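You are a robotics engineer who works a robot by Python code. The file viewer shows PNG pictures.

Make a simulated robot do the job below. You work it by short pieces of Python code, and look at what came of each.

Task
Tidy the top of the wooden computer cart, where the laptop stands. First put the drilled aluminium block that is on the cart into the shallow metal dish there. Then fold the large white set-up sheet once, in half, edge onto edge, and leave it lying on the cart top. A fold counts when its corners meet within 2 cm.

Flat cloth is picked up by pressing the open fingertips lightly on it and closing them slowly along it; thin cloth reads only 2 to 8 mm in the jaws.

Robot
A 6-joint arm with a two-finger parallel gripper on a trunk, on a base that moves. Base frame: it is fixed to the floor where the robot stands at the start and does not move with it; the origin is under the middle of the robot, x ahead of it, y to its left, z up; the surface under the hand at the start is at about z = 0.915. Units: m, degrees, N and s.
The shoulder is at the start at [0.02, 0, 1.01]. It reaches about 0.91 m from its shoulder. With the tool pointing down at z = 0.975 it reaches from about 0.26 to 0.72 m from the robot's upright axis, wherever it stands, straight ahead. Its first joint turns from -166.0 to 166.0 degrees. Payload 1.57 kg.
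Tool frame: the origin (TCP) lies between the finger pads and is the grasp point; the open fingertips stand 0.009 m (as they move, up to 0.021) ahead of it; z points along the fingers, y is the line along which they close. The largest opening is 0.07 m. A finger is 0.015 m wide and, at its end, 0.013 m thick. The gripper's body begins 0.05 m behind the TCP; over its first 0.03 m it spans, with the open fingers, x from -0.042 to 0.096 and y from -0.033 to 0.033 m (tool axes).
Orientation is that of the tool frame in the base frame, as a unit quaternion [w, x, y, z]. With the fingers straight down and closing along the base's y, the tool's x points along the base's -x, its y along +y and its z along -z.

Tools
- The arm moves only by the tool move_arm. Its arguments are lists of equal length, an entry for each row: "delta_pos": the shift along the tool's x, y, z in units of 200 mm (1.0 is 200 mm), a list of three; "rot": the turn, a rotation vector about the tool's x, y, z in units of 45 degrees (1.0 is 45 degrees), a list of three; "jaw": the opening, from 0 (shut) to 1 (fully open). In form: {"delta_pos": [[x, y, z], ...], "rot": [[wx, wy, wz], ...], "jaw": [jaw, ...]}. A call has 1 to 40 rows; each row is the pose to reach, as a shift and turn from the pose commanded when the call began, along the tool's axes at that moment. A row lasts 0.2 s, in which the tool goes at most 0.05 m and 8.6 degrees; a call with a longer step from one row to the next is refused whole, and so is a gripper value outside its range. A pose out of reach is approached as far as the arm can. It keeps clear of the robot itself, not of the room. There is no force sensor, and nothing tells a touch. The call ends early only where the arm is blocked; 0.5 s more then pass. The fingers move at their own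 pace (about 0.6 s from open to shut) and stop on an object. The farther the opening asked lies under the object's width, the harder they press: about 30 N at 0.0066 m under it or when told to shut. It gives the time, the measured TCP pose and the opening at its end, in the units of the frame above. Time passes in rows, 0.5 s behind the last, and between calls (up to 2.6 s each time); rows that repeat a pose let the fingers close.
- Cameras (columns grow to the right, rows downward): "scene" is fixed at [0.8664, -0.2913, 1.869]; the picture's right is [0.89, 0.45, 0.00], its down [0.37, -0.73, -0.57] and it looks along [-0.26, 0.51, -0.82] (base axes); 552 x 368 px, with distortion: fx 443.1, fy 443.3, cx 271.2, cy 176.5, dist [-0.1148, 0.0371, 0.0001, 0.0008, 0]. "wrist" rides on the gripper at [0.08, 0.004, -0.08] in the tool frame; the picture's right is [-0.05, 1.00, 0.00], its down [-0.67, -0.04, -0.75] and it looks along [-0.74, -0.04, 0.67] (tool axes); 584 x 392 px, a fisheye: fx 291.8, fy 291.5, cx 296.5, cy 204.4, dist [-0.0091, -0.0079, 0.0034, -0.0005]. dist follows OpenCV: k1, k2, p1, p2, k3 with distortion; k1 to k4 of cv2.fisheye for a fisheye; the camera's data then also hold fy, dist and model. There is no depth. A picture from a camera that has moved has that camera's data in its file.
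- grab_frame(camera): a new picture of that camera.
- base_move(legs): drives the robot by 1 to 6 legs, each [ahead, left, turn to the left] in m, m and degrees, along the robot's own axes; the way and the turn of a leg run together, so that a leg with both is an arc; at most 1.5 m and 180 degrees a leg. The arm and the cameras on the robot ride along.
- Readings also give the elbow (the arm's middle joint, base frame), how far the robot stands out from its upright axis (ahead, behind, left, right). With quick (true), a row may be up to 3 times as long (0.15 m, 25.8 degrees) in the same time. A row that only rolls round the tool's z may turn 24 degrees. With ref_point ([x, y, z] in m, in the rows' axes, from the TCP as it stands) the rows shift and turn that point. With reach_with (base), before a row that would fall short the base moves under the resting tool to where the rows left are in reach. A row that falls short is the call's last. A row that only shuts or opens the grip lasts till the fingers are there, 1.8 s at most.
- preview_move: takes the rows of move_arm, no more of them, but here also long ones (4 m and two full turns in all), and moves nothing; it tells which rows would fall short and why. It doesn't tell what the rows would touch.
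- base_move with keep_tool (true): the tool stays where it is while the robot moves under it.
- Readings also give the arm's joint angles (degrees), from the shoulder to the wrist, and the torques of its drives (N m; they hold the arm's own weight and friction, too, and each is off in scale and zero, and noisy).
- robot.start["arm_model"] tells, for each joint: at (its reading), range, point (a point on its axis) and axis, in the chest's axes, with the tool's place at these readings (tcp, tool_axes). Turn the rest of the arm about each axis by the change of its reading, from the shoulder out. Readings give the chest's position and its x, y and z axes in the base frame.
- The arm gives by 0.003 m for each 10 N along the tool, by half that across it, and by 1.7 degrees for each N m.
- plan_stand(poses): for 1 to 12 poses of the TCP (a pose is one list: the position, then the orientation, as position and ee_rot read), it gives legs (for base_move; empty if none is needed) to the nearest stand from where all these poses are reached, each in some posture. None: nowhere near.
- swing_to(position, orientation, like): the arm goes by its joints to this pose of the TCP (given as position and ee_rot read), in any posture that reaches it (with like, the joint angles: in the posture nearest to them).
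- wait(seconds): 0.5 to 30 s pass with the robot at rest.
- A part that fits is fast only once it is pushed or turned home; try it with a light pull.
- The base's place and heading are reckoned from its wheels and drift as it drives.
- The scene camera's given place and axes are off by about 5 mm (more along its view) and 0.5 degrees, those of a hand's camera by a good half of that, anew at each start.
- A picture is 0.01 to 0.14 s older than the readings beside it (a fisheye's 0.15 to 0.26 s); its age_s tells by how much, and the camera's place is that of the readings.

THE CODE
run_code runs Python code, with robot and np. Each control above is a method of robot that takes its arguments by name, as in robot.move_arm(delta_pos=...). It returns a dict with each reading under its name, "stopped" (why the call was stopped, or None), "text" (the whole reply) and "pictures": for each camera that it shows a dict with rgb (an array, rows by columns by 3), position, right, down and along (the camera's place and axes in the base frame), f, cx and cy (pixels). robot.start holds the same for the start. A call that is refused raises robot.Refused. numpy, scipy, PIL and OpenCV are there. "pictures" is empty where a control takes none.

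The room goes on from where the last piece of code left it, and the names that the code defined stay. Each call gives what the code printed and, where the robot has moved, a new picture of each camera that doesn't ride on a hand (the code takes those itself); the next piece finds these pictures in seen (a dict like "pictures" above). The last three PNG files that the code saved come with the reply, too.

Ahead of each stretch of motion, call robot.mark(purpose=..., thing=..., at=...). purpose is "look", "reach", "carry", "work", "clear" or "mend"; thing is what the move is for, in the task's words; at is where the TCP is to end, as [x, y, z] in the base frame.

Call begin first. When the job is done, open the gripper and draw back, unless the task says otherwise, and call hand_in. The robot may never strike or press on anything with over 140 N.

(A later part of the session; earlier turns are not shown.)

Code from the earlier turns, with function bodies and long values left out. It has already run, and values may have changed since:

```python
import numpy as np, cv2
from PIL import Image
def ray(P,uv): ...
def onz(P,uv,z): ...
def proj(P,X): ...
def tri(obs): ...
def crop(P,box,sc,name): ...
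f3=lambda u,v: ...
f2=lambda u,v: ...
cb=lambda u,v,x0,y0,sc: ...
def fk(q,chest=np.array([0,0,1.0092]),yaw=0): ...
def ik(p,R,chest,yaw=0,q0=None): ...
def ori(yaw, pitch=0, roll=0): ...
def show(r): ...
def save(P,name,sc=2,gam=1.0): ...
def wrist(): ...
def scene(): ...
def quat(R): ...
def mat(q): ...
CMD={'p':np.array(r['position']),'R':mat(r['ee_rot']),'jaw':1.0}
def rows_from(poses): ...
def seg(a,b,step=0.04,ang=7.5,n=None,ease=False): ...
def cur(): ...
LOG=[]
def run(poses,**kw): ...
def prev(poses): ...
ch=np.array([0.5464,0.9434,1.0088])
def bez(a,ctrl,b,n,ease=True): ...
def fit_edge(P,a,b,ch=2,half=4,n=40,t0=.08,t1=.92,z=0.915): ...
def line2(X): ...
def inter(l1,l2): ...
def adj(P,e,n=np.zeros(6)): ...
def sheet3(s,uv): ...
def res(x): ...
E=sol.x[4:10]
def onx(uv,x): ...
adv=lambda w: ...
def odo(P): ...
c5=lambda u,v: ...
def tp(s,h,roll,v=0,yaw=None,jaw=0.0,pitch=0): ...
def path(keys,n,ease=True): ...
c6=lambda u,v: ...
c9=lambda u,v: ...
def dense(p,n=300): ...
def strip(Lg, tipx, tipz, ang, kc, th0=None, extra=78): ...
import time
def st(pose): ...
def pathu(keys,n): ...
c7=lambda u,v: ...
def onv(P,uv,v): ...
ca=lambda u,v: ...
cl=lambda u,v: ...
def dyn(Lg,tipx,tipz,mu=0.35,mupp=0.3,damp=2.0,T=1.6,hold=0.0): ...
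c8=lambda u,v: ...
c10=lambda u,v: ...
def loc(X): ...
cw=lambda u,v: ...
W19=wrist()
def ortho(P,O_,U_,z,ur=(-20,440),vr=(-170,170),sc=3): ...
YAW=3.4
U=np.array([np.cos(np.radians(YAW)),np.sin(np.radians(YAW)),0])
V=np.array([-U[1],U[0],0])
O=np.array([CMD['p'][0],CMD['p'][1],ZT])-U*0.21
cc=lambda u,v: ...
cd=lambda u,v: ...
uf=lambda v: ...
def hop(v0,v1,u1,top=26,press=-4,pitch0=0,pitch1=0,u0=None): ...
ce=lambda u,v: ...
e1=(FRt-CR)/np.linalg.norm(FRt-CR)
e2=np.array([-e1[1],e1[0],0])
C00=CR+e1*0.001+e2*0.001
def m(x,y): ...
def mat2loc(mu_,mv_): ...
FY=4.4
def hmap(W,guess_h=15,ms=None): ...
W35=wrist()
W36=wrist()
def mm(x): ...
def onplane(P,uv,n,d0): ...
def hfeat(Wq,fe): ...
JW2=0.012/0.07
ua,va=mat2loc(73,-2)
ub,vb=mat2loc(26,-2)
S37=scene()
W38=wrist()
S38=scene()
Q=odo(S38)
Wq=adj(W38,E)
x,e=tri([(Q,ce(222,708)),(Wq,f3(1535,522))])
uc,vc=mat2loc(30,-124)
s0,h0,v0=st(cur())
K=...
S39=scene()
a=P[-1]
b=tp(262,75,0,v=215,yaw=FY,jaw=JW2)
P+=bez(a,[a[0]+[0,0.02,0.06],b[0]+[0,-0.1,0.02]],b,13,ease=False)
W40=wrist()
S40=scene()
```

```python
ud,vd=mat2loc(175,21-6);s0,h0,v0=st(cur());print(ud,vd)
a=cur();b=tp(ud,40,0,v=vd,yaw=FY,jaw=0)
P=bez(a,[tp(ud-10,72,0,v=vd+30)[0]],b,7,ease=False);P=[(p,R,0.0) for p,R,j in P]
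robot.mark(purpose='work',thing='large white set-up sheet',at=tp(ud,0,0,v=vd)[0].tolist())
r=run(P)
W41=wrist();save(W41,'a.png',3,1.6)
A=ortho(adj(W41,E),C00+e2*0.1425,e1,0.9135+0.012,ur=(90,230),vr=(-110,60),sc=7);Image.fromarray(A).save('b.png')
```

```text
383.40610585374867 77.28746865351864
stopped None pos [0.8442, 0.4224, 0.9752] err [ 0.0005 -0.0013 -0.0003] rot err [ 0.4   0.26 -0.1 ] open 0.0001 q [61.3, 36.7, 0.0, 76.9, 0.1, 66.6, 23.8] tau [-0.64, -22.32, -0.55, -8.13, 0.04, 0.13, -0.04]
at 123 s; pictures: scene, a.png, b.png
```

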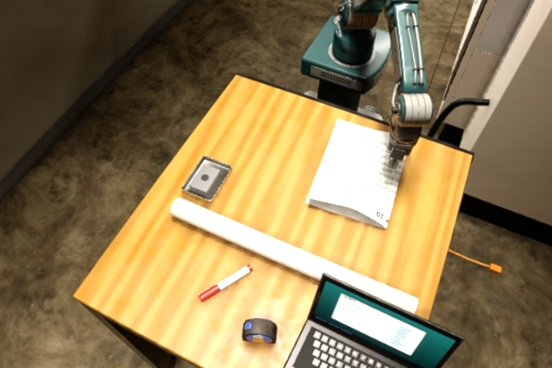

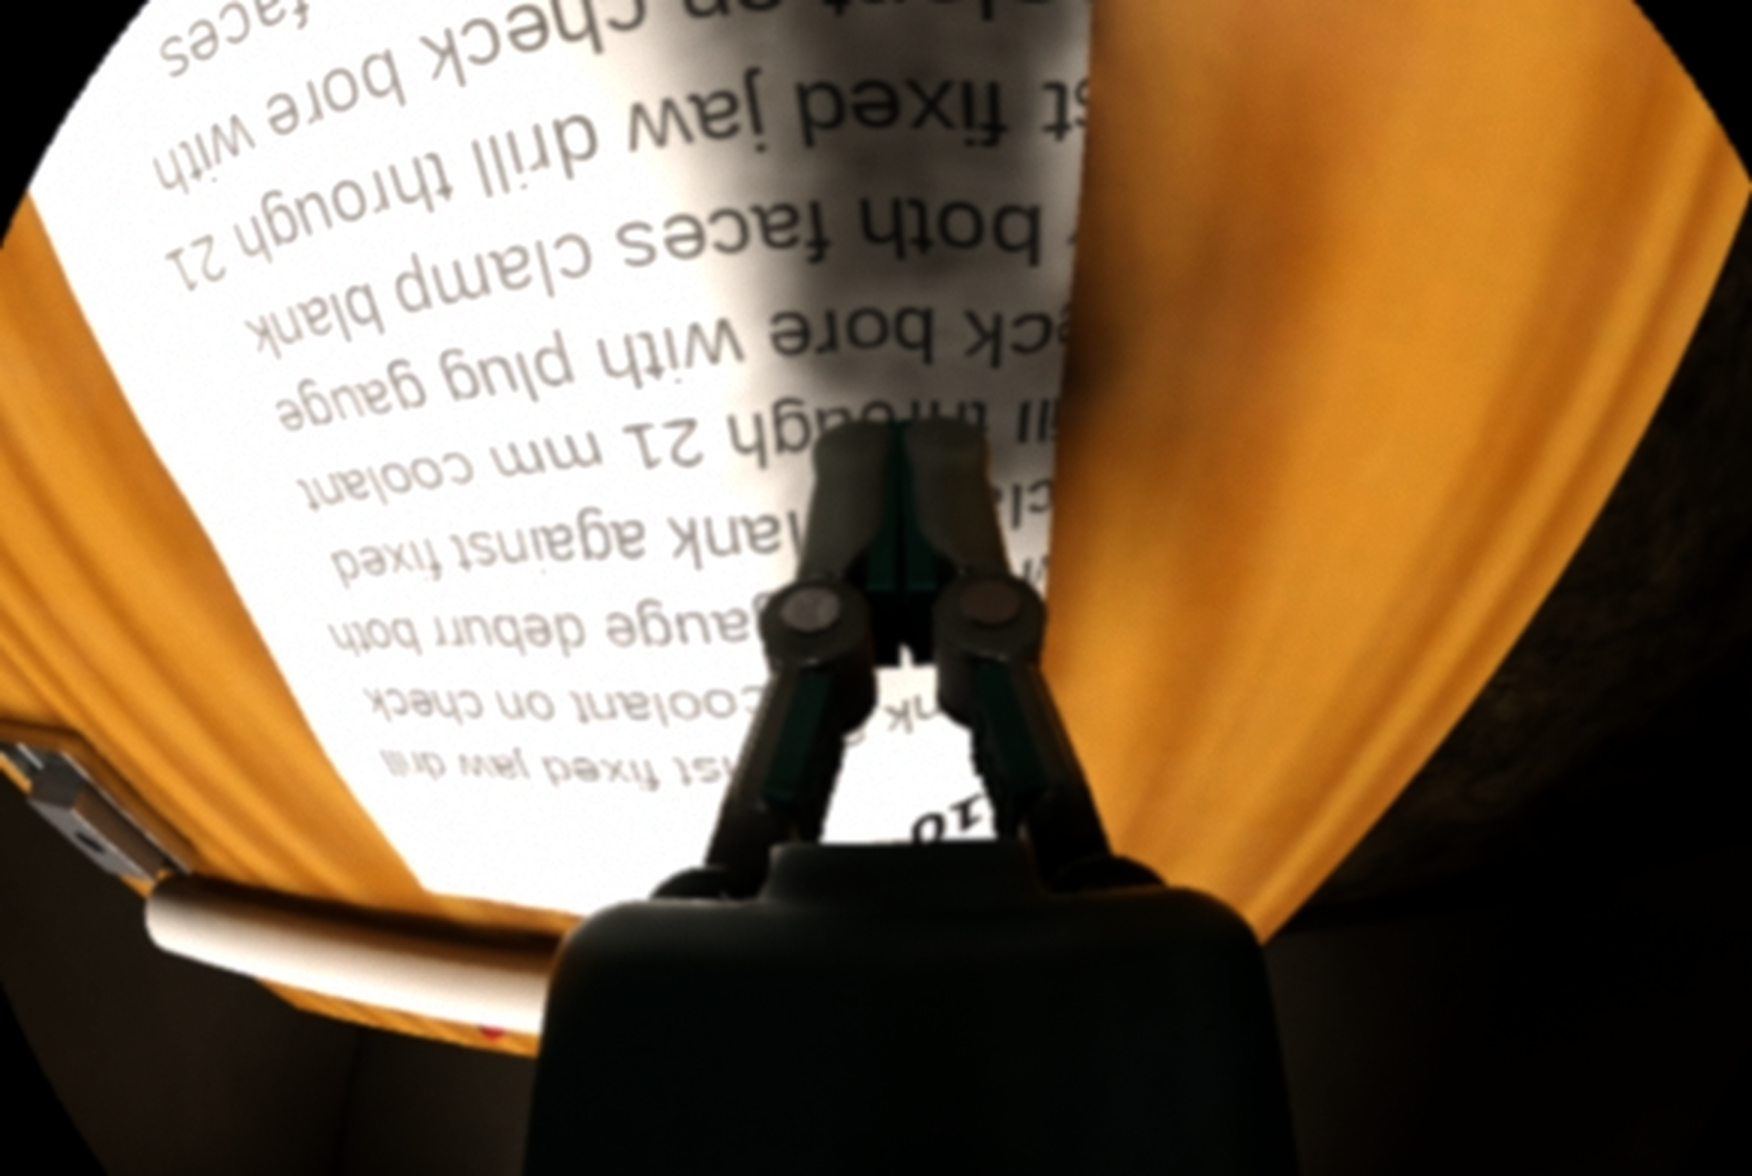

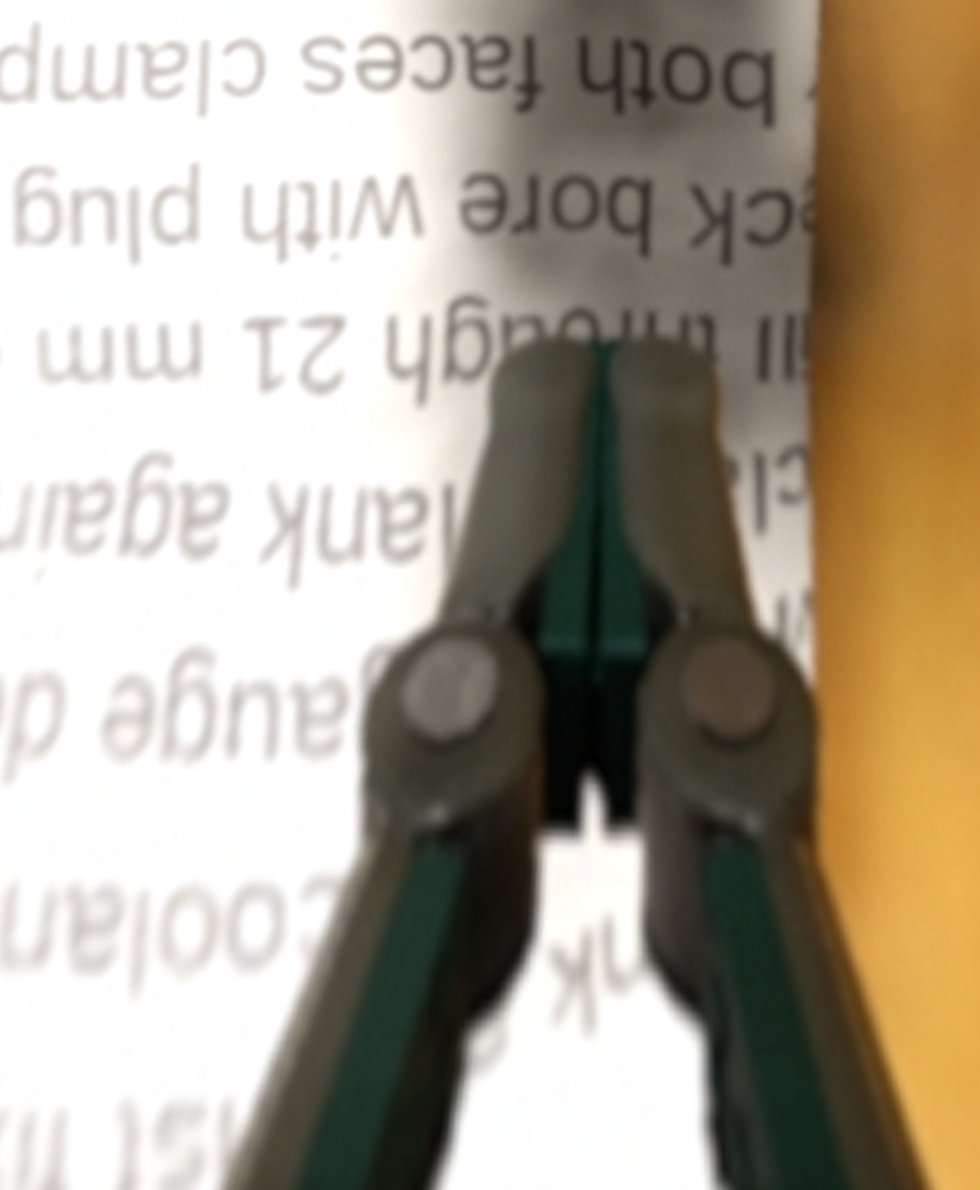

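```python
def press_row(pts,top=16,press=-7,first=None,yaw=None,jaw=0.0):
    yaw=FY if yaw is None else yaw;P=[]
    for i,(u,v,pt) in enumerate(pts):
        if i>0:
            u0,v0,pt0=pts[i-1]
            P+=[tp(u0,5,0,v=v0,yaw=yaw,pitch=pt0,jaw=jaw),tp(u0*.7+u*.3,top,0,v=v0*.7+v*.3,yaw=yaw,pitch=pt0,jaw=jaw),tp(u,top*0.9,0,v=v,yaw=yaw,pitch=pt,jaw=jaw)]
        P+=[tp(u,h,0,v=v,yaw=yaw,pitch=pt,jaw=jaw) for h in (4,press+2,press)]
    return P
pts=[(*mat2loc(206+0.008*(-mv_),mv_-4),pt) for mv_,pt in [(-20,0),(-50,-2),(-80,-4),(-110,-6),(-138,-8)]]
print(ik(*tp(pts[-1][0],15,0,v=pts[-1][1],yaw=FY,pitch=-8)[:2],ch))
s0,h0,v0=st(cur())
P=[tp((s0+pts[0][0])/2+3,36,0,v=(v0+pts[0][1])/2,yaw=FY),tp(pts[0][0],26,0,v=pts[0][1]+3,yaw=FY),tp(pts[0][0],14,0,v=pts[0][1],yaw=FY)]+press_row(pts,top=17)
robot.mark(purpose='work',thing='large white set-up sheet',at=P[-1][0].tolist())
print(len(P));prev(P)
r=run(P)
W42=wrist();save(W42,'c.png',2)
u_,v_,_=pts[-1]
P=[tp(s,h,0,v=v,yaw=FY,pitch=pt) for s,h,v,pt in [(u_,4,v_,-8),(u_,22,v_+5,-8),(u_,42,v_+25,-7),(u_,54,v_+60,-5),(u_-2,58,v_+100,-3),(u_-3,58,v_+140,0)]]
robot.mark(purpose='clear',thing='large white set-up sheet',at=P[-1][0].tolist())
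r=run(P)
W43=wrist();save(W43,'a.png',3)
S43=scene();crop(S43,(270,80,450,250),6,'b.png')
```

```text
(array([63.6, 73.8,  0. , 12.1, -3.1, 85.7, 22. ]), 4.42)
30
would fall short: row 27, 28, 29, 30 (row 27: the arm is stretched; short by 0.014 m and 1.0 degrees; no clear posture reaches the last pose from here; it does with the base 0.0 m ahead and -0.1 to the left; it does with the tool turned by [-20.0, -23.0, 3.0] degrees about the base axes; with reach_with the robot looks for a place from which the rows are in reach)
stopped None pos [0.8875, 0.2837, 0.9495] err [0.0002 0.0113 0.0212] rot err [ 1.5  0.2 -0.1] open 0.0001 q [62.7, 70.5, 0.0, 17.9, -2.6, 85.5, 22.5] tau [-0.6, -29.21, -0.45, -8.61, -0.14, -0.05, -0.02]
stopped None pos [0.8872, 0.2869, 0.9608] err [ 0.0109 -0.1222 -0.0327] rot err [-6.64 -0.42 -0.1 ] open 0.0001 q [62.7, 72.2, 0.0, 12.7, -2.6, 88.9, 22.3] tau [-0.24, -28.85, -0.56, -8.49, -0.09, -0.03, -0.08]
at 130 s; pictures: scene, c.png, a.png, b.png
```

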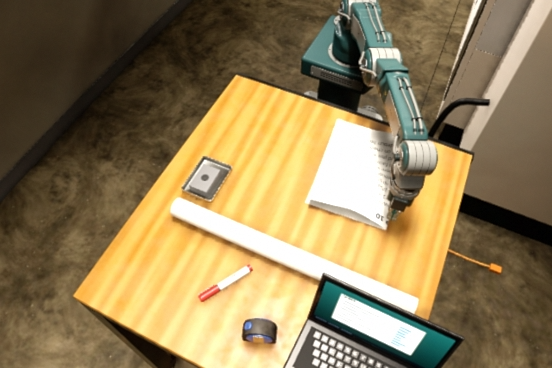

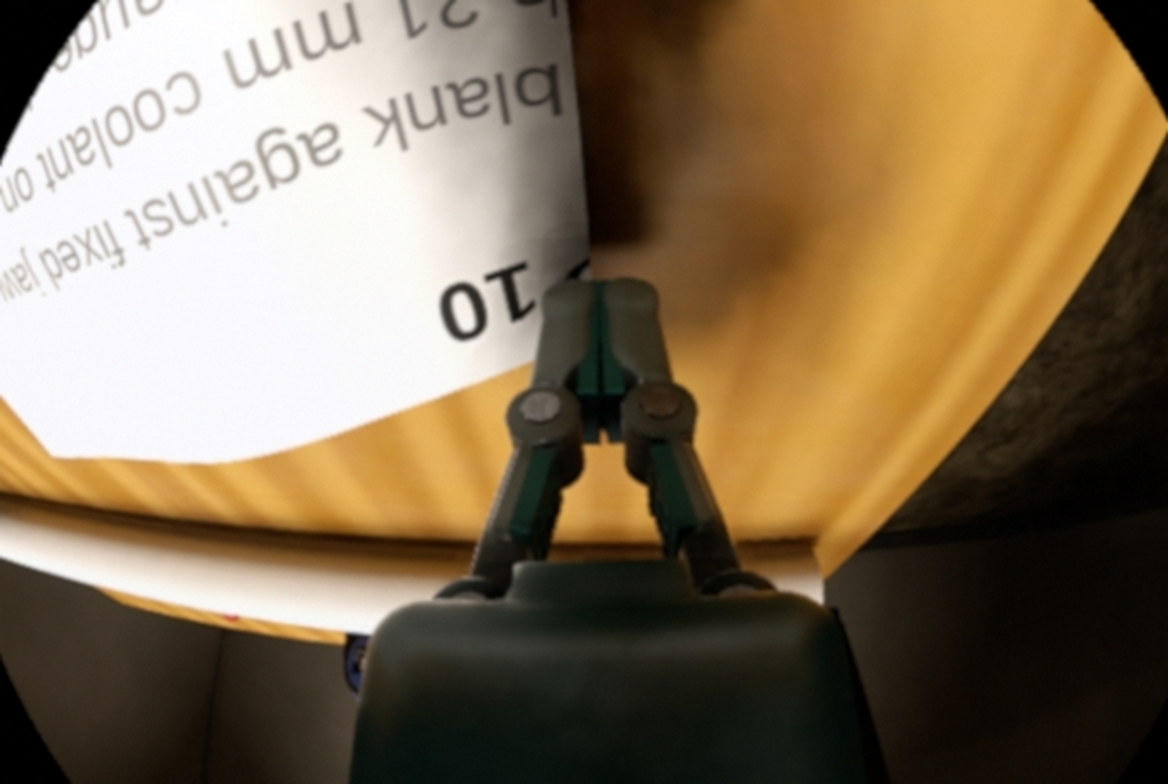

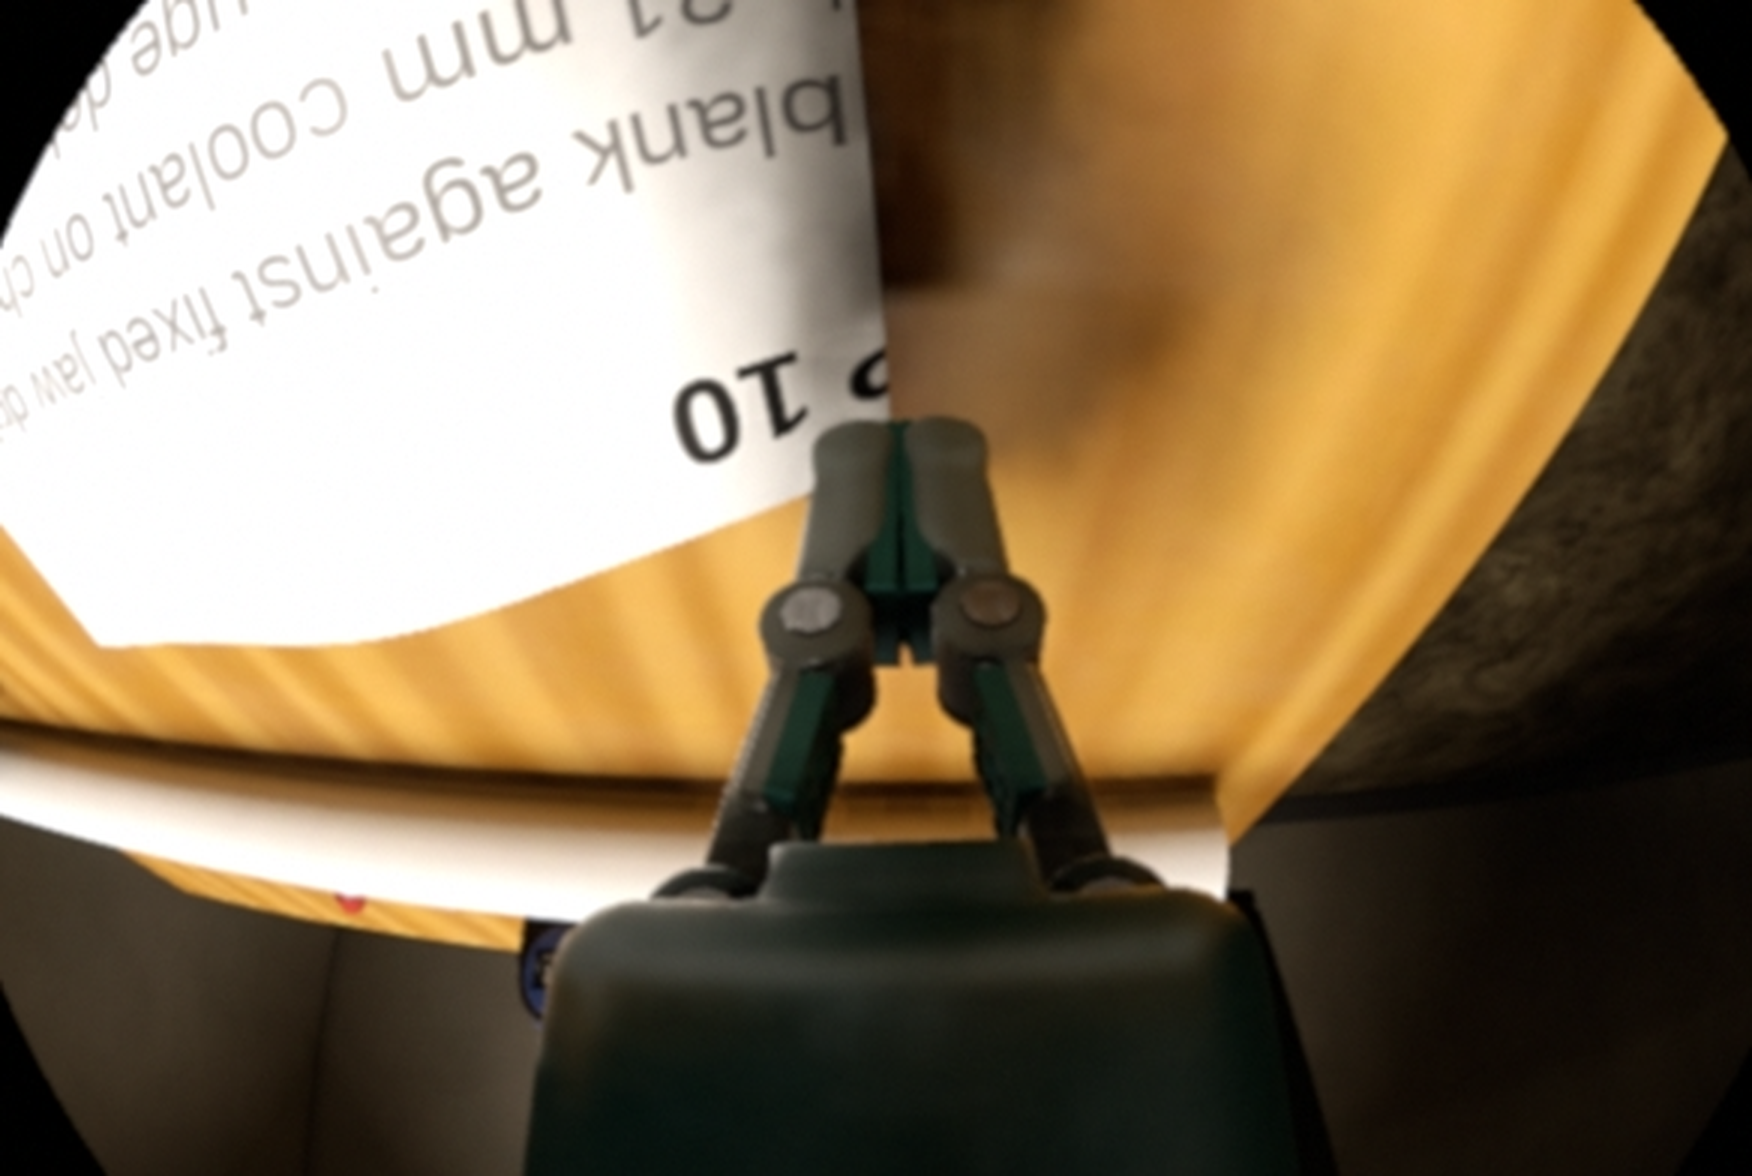

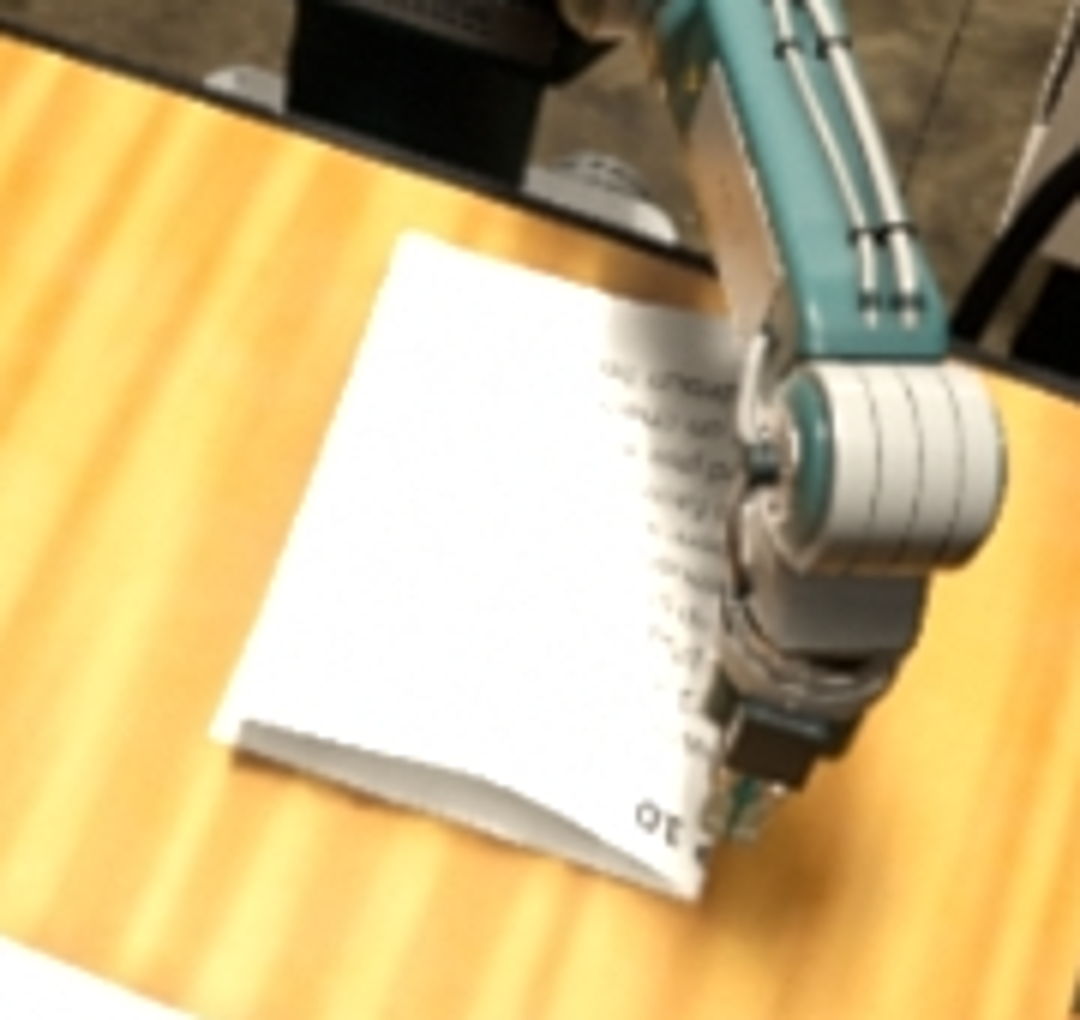

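```python
import os; print(os.cpu_count())
CMD['p']=np.array(r['position']);CMD['R']=mat(r['ee_rot']);CMD['jaw']=0.0
print(st(cur()))
S44=scene();W44=wrist();Q=odo(S44);Wq=adj(W44,E)
crop(S44,(298,185,335,215),28,'a.png')
x,e=tri([(Q,ce(224,716)),(Wq,f3(98,645))]);print('topR',mm(x),e)
for z in (0.917,0.925,0.935):print(z,'botR',mm(onz(Q,ce(211,738),z)))
print('right edge',onplane(Wq,[f3(*p) for p in [(810,490),(700,535),(560,590),(420,632),(300,646),(200,643),(98,645)]],e2,-4).tolist())
```

```text
2
(np.float64(418.7619589644154), np.float64(25.437892422635166), np.float64(-64.20789437203427))
topR [[ 6. -5. 34.]] [0.0004, 0.0004]
0.917 botR [[-0.  1.  2.]]
0.925 botR [[ 1. -3. 10.]]
0.935 botR [[ 3. -9. 20.]]
right edge [[192.0, -4.0, 4.0], [172.0, -4.0, 14.0], [146.0, -4.0, 25.0], [117.0, -4.0, 34.0], [86.0, -4.0, 36.0], [52.0, -4.0, 35.0], [7.0, -4.0, 34.0]]
at 130 s; pictures: a.png
```

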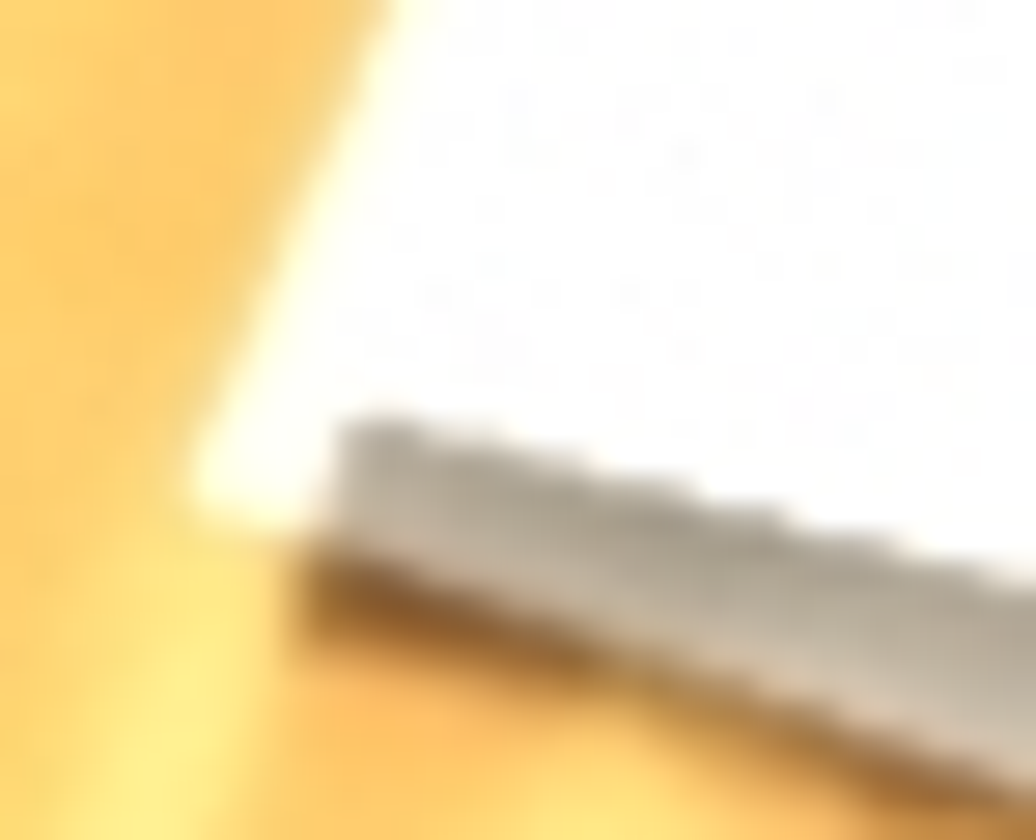

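```python
def enh(W,box,sc,name):
    g=cv2.cvtColor(W['rgb'],cv2.COLOR_RGB2GRAY).astype(np.float32)
    c=cv2.morphologyEx(g,cv2.MORPH_CLOSE,np.ones((5,5),np.uint8));c=cv2.GaussianBlur(c,(0,0),1.0)
    d=c/(cv2.GaussianBlur(c,(0,0),12)+1)
    x0,y0,x1,y1=box
    o=np.clip((d-1)*1400+128,0,255)*0.85+0.15*np.clip(g/c*255-120,0,135)*1.9
    Image.fromarray(o[y0:y1,x0:x1].astype(np.uint8)).resize(((x1-x0)*sc,(y1-y0)*sc),Image.BICUBIC).save(name)
enh(W36,(150,0,470,200),4,'a.png');enh(W35,(150,50,470,250),4,'b.png');enh(W19,(180,0,460,290),4,'c.png')
```

```text
at 130 s; pictures: a.png, b.png, c.png
```

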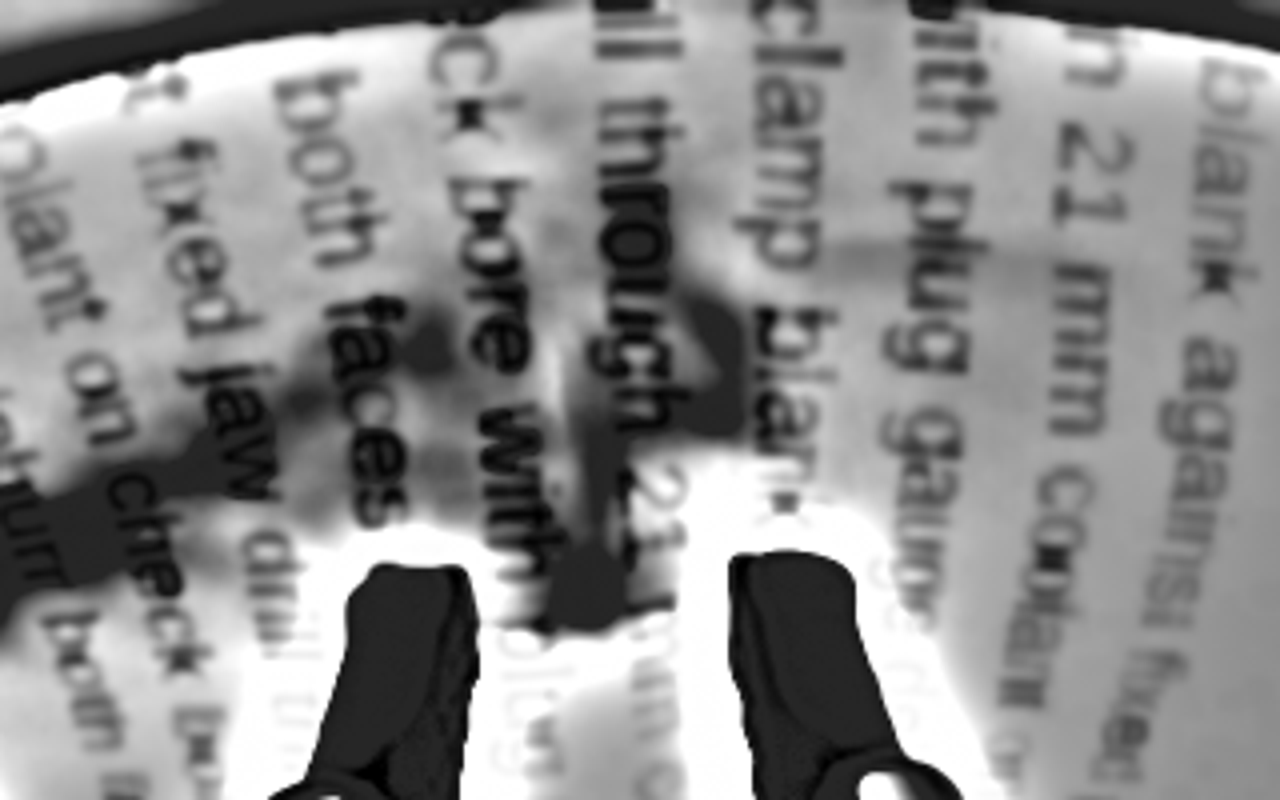

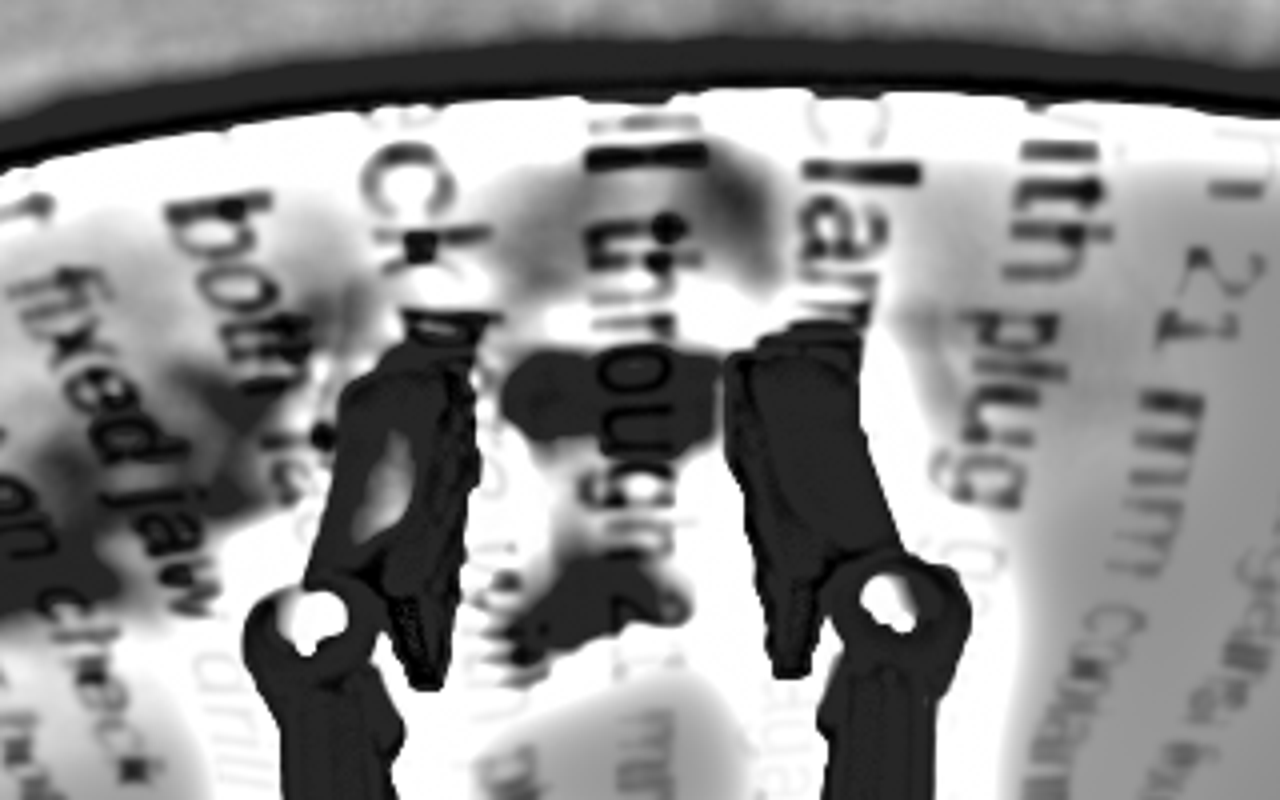

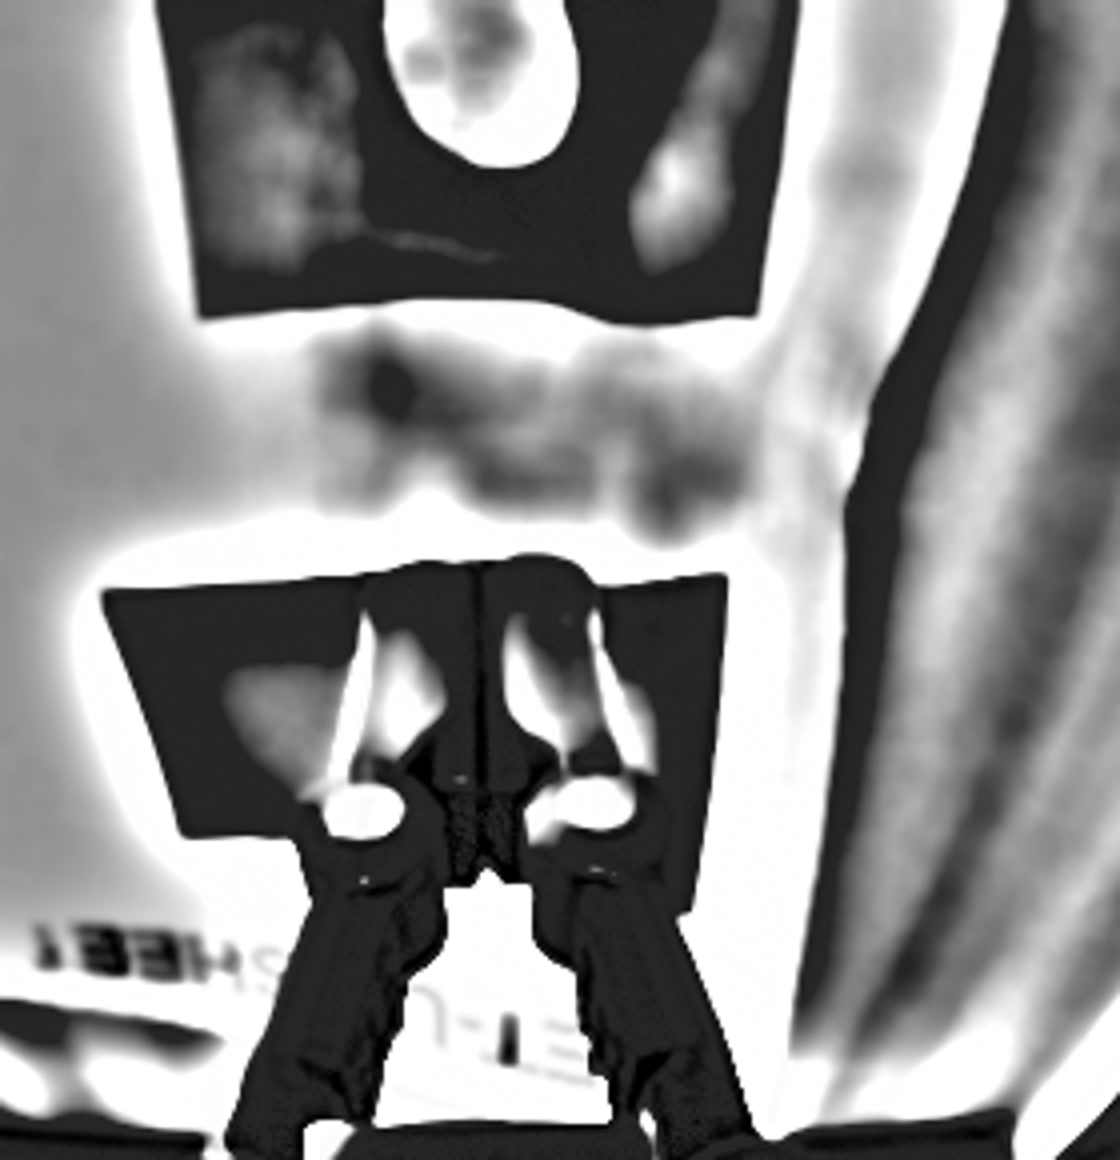

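```python
import scipy.sparse as sp, scipy.sparse.linalg as spl
nu,nv=29,21;du_=420/(nu-1);dv_=297/(nv-1)
II,JJ=np.meshgrid(np.arange(nu),np.arange(nv),indexing='ij');ID=II*nv+JJ
M0=np.c_[II.ravel()*du_,JJ.ravel()*dv_-148.5]
tris=[]
for i in range(nu-1):
    for j in range(nv-1):
        a_,b_,c_,d_=ID[i,j],ID[i+1,j],ID[i+1,j+1],ID[i,j+1]
        tris+=[(a_,b_,c_),(a_,c_,d_)] if (i+j)%2==0 else [(a_,b_,d_),(b_,c_,d_)]
ed={}
for t_ in tris:
    for k in range(3): ed[(t_[k],t_[(k+1)%3])]=t_[(k+2)%3]
EDG=np.array(sorted({tuple(sorted(e)) for e in ed}));L0=np.linalg.norm(M0[EDG[:,0]]-M0[EDG[:,1]],axis=1)
HG=np.array([(a_,b_,ed[(a_,b_)],ed[(b_,a_)]) for a_,b_ in EDG if (a_,b_) in ed and (b_,a_) in ed])
Hl=np.linalg.norm(M0[HG[:,0]]-M0[HG[:,1]],axis=1);Hw=Hl**2/(du_*dv_)*1.0
Hm=(M0[HG[:,0]]+M0[HG[:,1]])/2;Hd=np.abs(M0[HG[:,0]]-M0[HG[:,1]]);alongV=Hd[:,0]<1;alongU=Hd[:,1]<1
mass=np.zeros(nu*nv);np.add.at(mass,np.array(tris).ravel(),du_*dv_/6)
def dih(X):
    x0,x1,x2,x3=(X[HG[:,k]] for k in range(4));e=x1-x0;l=np.linalg.norm(e,axis=1)
    n1=np.cross(e,x2-x0);n2=np.cross(x3-x0,e);A1=np.linalg.norm(n1,axis=1);A2=np.linalg.norm(n2,axis=1);n1/=A1[:,None];n2/=A2[:,None]
    th=np.arctan2((np.cross(n2,n1)*e).sum(1)/l,(n1*n2).sum(1))   # + = valley seen from printed side
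    g2=n1*(l/A1)[:,None];g3=n2*(l/A2)[:,None];t2=(((x2-x0)*e).sum(1)/l**2)[:,None];t3=(((x3-x0)*e).sum(1)/l**2)[:,None]
    return th,np.stack([-(1-t2)*g2-(1-t3)*g3,-t2*g2-t3*g3,g2,g3],1)
TOPN=ID[:13].ravel();BOTN=ID[::-1][:13].ravel();NN=nu*nv
def solve(X,rest,Lg=60,t=0.8,folded=True,pins=(),it=150,soft=None):
    B=Lg**3;ke=np.sqrt(12*B/t**2*0.6);kb=np.sqrt(B*Hw*(1 if soft is None else soft));kc=np.sqrt(3000.)
    def RJ(X,jac=True):
        e=X[EDG[:,0]]-X[EDG[:,1]];l=np.linalg.norm(e,axis=1);r1=ke*(l-L0);th,G=dih(X);r2=kb*((th-rest+np.pi)%(2*np.pi)-np.pi)
        r3=kc*np.minimum(X[:,2],0);r4=kc*np.minimum(X[TOPN,2]-X[BOTN,2]-0.3,0)*(1 if folded else 0)
        pi_=np.array([p[0] for p in pins],int);pz=np.array([p[1] for p in pins],float);r5=300*np.maximum(X[pi_,2]-pz,0)
        rr=np.r_[r1,r2,r3,r4,r5];En=rr@rr/2+mass@X[:,2]
        if not jac:return En
        rows=[];cols=[];vals=[];o=0
        u_=e/l[:,None]*ke
        for k,sg in((0,1),(1,-1)):
            for c in range(3):rows.append(np.arange(len(EDG)));cols.append(EDG[:,k]*3+c);vals.append(sg*u_[:,c])
        o=len(EDG)
        for k in range(4):
            for c in range(3):rows.append(o+np.arange(len(HG)));cols.append(HG[:,k]*3+c);vals.append(kb*G[:,k,c])
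        o+=len(HG);rows.append(o+np.arange(NN));cols.append(np.arange(NN)*3+2);vals.append(kc*(r3<0));o+=NN
        for nd,sg in((TOPN,1),(BOTN,-1)):rows.append(o+np.arange(len(TOPN)));cols.append(nd*3+2);vals.append(sg*kc*(r4<0))
        o+=len(TOPN);rows.append(o+np.arange(len(pi_)));cols.append(pi_*3+2);vals.append(300.*(r5>0))
        J=sp.csr_matrix((np.concatenate(vals),(np.concatenate(rows),np.concatenate(cols))),shape=(len(rr),NN*3));g=J.T@rr;g[2::3]+=mass
        return En,g,J
    lam=300.
    for k in range(it):
        En,g,J=RJ(X);Hh=(J.T@J).tocsc()
        for _ in range(12):
            d=-spl.splu(Hh+lam*sp.identity(NN*3,format='csc')).solve(g).reshape(-1,3);E2=RJ(X+d,False)
            if E2<En:X=X+d;lam=max(lam/2.5,0.5);break
            lam*=3
        else:break
        if np.abs(d).max()<0.004 and lam<100:break
    return X
X=np.c_[M0,np.random.rand(NN)*0.1];th,G=dih(X);dX=np.random.randn(NN,3)*1e-5
print(np.abs(dih(X+dX)[0]-th-(G*dX[HG]).sum((1,2))).max());Xv=np.c_[M0,np.abs(M0[:,0]-210)*0.1];print(dih(Xv)[0][alongV&(np.abs(Hm[:,0]-210)<1)][:2])
def setr(rest,kind,u0,u1,v0,v1,deg):
    s=(alongV if kind=='V' else alongU)&(Hm[:,0]>=u0-1)&(Hm[:,0]<=u1+1)&(Hm[:,1]>=v0-1)&(Hm[:,1]<=v1+1);rest[s]=np.radians(deg);return rest
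def old(rest,k=1):
    setr(rest,'V',375,375,-40,40,-40*k);setr(rest,'V',345,345,-30,30,22*k);setr(rest,'V',405,405,-20,20,30*k);return rest
t0=time.time()
for Lg in(55,75):
    X=np.c_[M0,np.maximum(M0[:,0]-250,0)*np.abs(M0[:,1])*0.002];X=solve(X,old(np.zeros(len(HG))),Lg,folded=False)
    print(Lg,'open: far corners',X[ID[-1,0],2].round(),X[ID[-1,-1],2].round(),'mid',X[ID[-1,10],2].round(),time.time()-t0)
```

```text
1.1086826744582674e-11
[0.1993 0.1993]
55 open: far corners -0.0 -0.0 mid 2.0 1.3617429733276367
75 open: far corners -0.0 -0.0 mid 1.0 2.429476022720337
at 130 s; pictures: none, as the robot has not moved
```

```python
import inspect
S=scene(); W=wrist()
print(st(cur()))
```

```text
(np.float64(418.7619589644154), np.float64(25.437892422635166), np.float64(-64.20789437203427))
at 130 s; pictures: none, as the robot has not moved
```

```python
save(S,'s.png',2); crop(S,(270,80,450,250),6,'ce.png'); save(W,'w.png',2)
print(O,U,V,C00,e1,e2,FY,YAW)
for k in [(0,-148.5),(0,148.5),(210,-148.5),(210,148.5),(105,0)]: print(k,mat2loc(*k))
```

```text
[0.4655 0.3238 0.915 ] [0.9982 0.0593 0.    ] [-0.0593  0.9982  0.    ] [0.6815 0.2474 0.917 ] [0.9971 0.0757 0.    ] [-0.0757  0.9971  0.    ] 4.4 3.4
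(0, -148.5) (np.float64(211.12125016309804), np.float64(-89.07111543414324))
(0, 148.5) (np.float64(206.23222640331056), np.float64(207.8886418507054))
(210, -148.5) (np.float64(421.0927957180416), np.float64(-85.61422994742479))
(210, 148.5) (np.float64(416.2037719582541), np.float64(211.34552733742387))
(105, 0) (np.float64(313.6625110606761), np.float64(61.13720595164034))
at 130 s; pictures: s.png, ce.png, w.png
```

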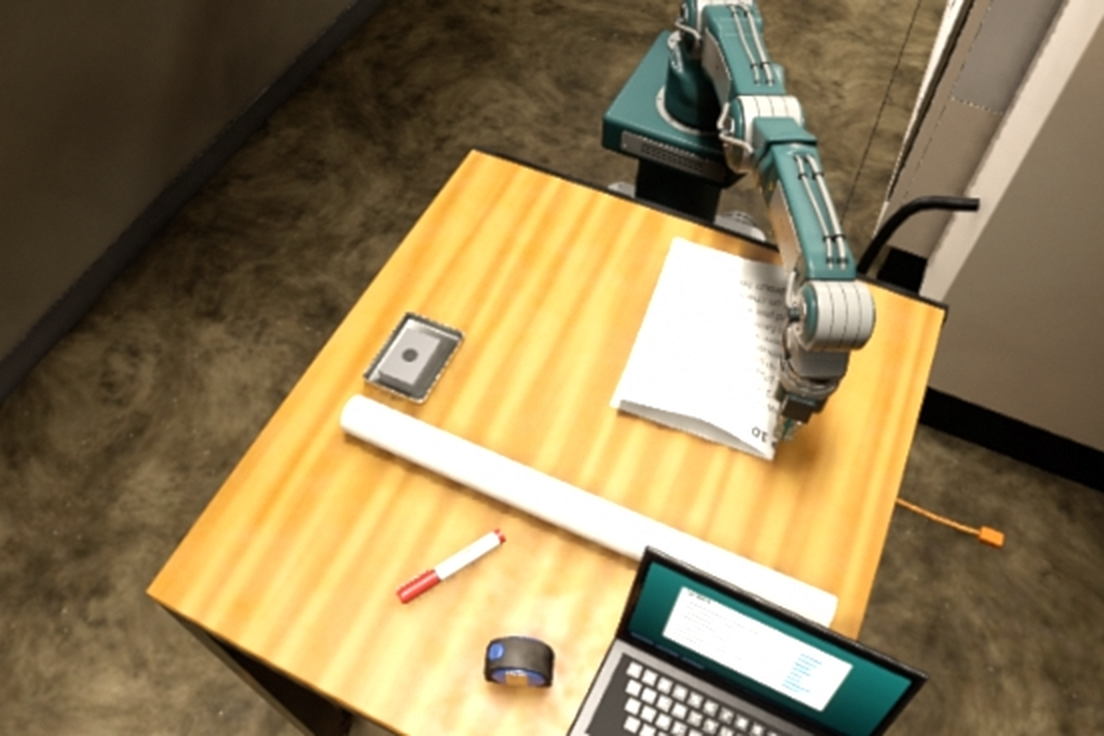

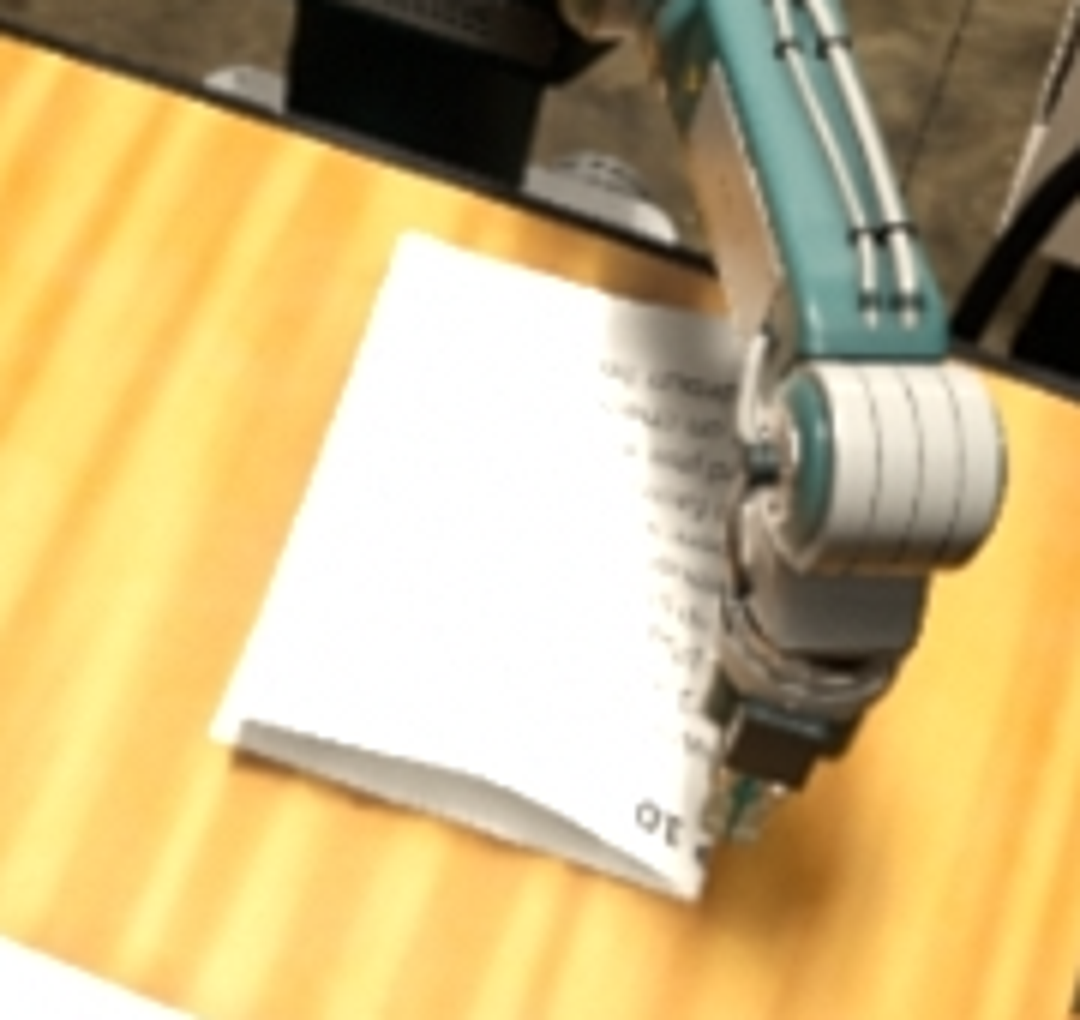

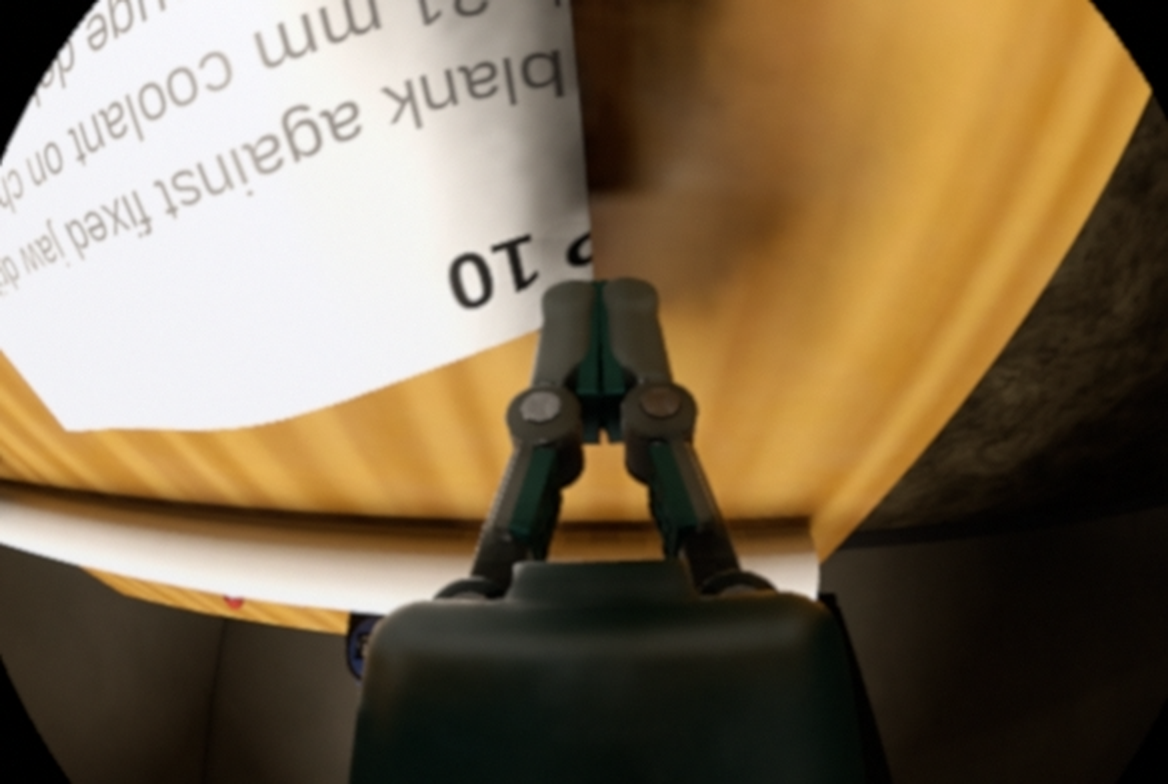

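```python
crop(W,(0,130,300,240),5,'w1.png')
g=globals()
names=[k for k,v in g.items() if isinstance(v,dict) and 'rgb' in v]
print([(k,g[k]['rgb'].shape[1],np.round(g[k]['position'],3).tolist()) for k in names if g[k]['rgb'].shape[1]==584])
print(len(LOG),[ (i,round(r.get('time',0),1),list(r['pictures'].keys())) for i,r in enumerate(LOG)])
```

```text
[('W0', 584, [0.311, -0.112, 1.27]), ('W1', 584, [0.25, 0.813, 1.269]), ('W2', 584, [0.855, 0.827, 1.27]), ('W3', 584, [0.83, 0.707, 1.06]), ('W4', 584, [0.84, 0.682, 0.985]), ('W5', 584, [0.433, 0.314, 1.06]), ('W6', 584, [0.425, 0.299, 0.989]), ('W7', 584, [0.425, 0.302, 1.035]), ('W8', 584, [0.929, 0.443, 1.053]), ('cam', 584, [0.084, 0.003, -0.08]), ('W9', 584, [0.929, 0.442, 1.005]), ('W10', 584, [0.896, 0.438, 1.017]), ('W11', 584, [0.678, 0.423, 1.1]), ('Wq', 584, [0.885, 0.378, 1.032]), ('W12', 584, [0.618, 0.422, 1.012]), ('W13', 584, [0.508, 0.412, 0.991]), ('W14', 584, [0.454, 0.406, 0.993]), ('W15', 584, [0.454, 0.406, 0.993]), ('W16', 584, [0.857, 0.407, 1.062]), ('W17', 584, [0.847, 0.394, 1.0]), ('W18', 584, [0.843, 0.431, 1.016]), ('W19', 584, [0.823, 0.43, 1.067]), ('W20', 584, [0.677, 0.418, 1.04]), ('W21', 584, [0.679, 0.417, 1.005]), ('W22', 584, [0.675, 0.418, 1.015]), ('W23', 584, [0.676, 0.417, 1.016]), ('W24', 584, [0.675, 0.443, 1.21]), ('W25', 584, [0.807, 0.473, 1.106]), ('W26', 584, [0.873, 0.495, 1.039]), ('W27', 584, [0.87, 0.495, 0.98]), ('W28', 584, [0.909, 0.495, 1.064]), ('W29', 584, [0.848, 0.533, 1.016]), ('W30', 584, [0.843, 0.624, 1.016]), ('W31', 584, [0.867, 0.383, 0.998]), ('W32', 584, [0.848, 0.485, 1.088]), ('W33', 584, [0.826, 0.517, 1.016]), ('W34', 584, [0.826, 0.529, 1.087]), ('W35', 584, [0.916, 0.414, 1.015]), ('W36', 584, [0.896, 0.414, 1.069]), ('W38', 584, [0.796, 0.401,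 1.08]), ('W40', 584, [0.715, 0.636, 1.091]), ('W41', 584, [0.842, 0.504, 1.056]), ('W42', 584, [0.886, 0.373, 1.022]), ('W43', 584, [0.884, 0.376, 1.032]), ('W44', 584, [0.884, 0.376, 1.032]), ('W', 584, [0.884, 0.376, 1.032])]
40 [(0, 0, []), (1, 0, []), (2, 0, []), (3, 0, []), (4, 0, []), (5, 0, []), (6, 0, []), (7, 0, []), (8, 0, []), (9, 0, []), (10, 0, []), (11, 0, []), (12, 0, []), (13, 0, []), (14, 0, []), (15, 0, []), (16, 0, []), (17, 0, []), (18, 0, []), (19, 0, []), (20, 0, []), (21, 0, []), (22, 0, []), (23, 0, []), (24, 0, []), (25, 0, []), (26, 0, []), (27, 0, []), (28, 0, []), (29, 0, []), (30, 0, []), (31, 0, []), (32, 0, []), (33, 0, []), (34, 0, []), (35, 0, []), (36, 0, []), (37, 0, []), (38, 0, []), (39, 0, [])]
at 130 s; pictures: w1.png
```

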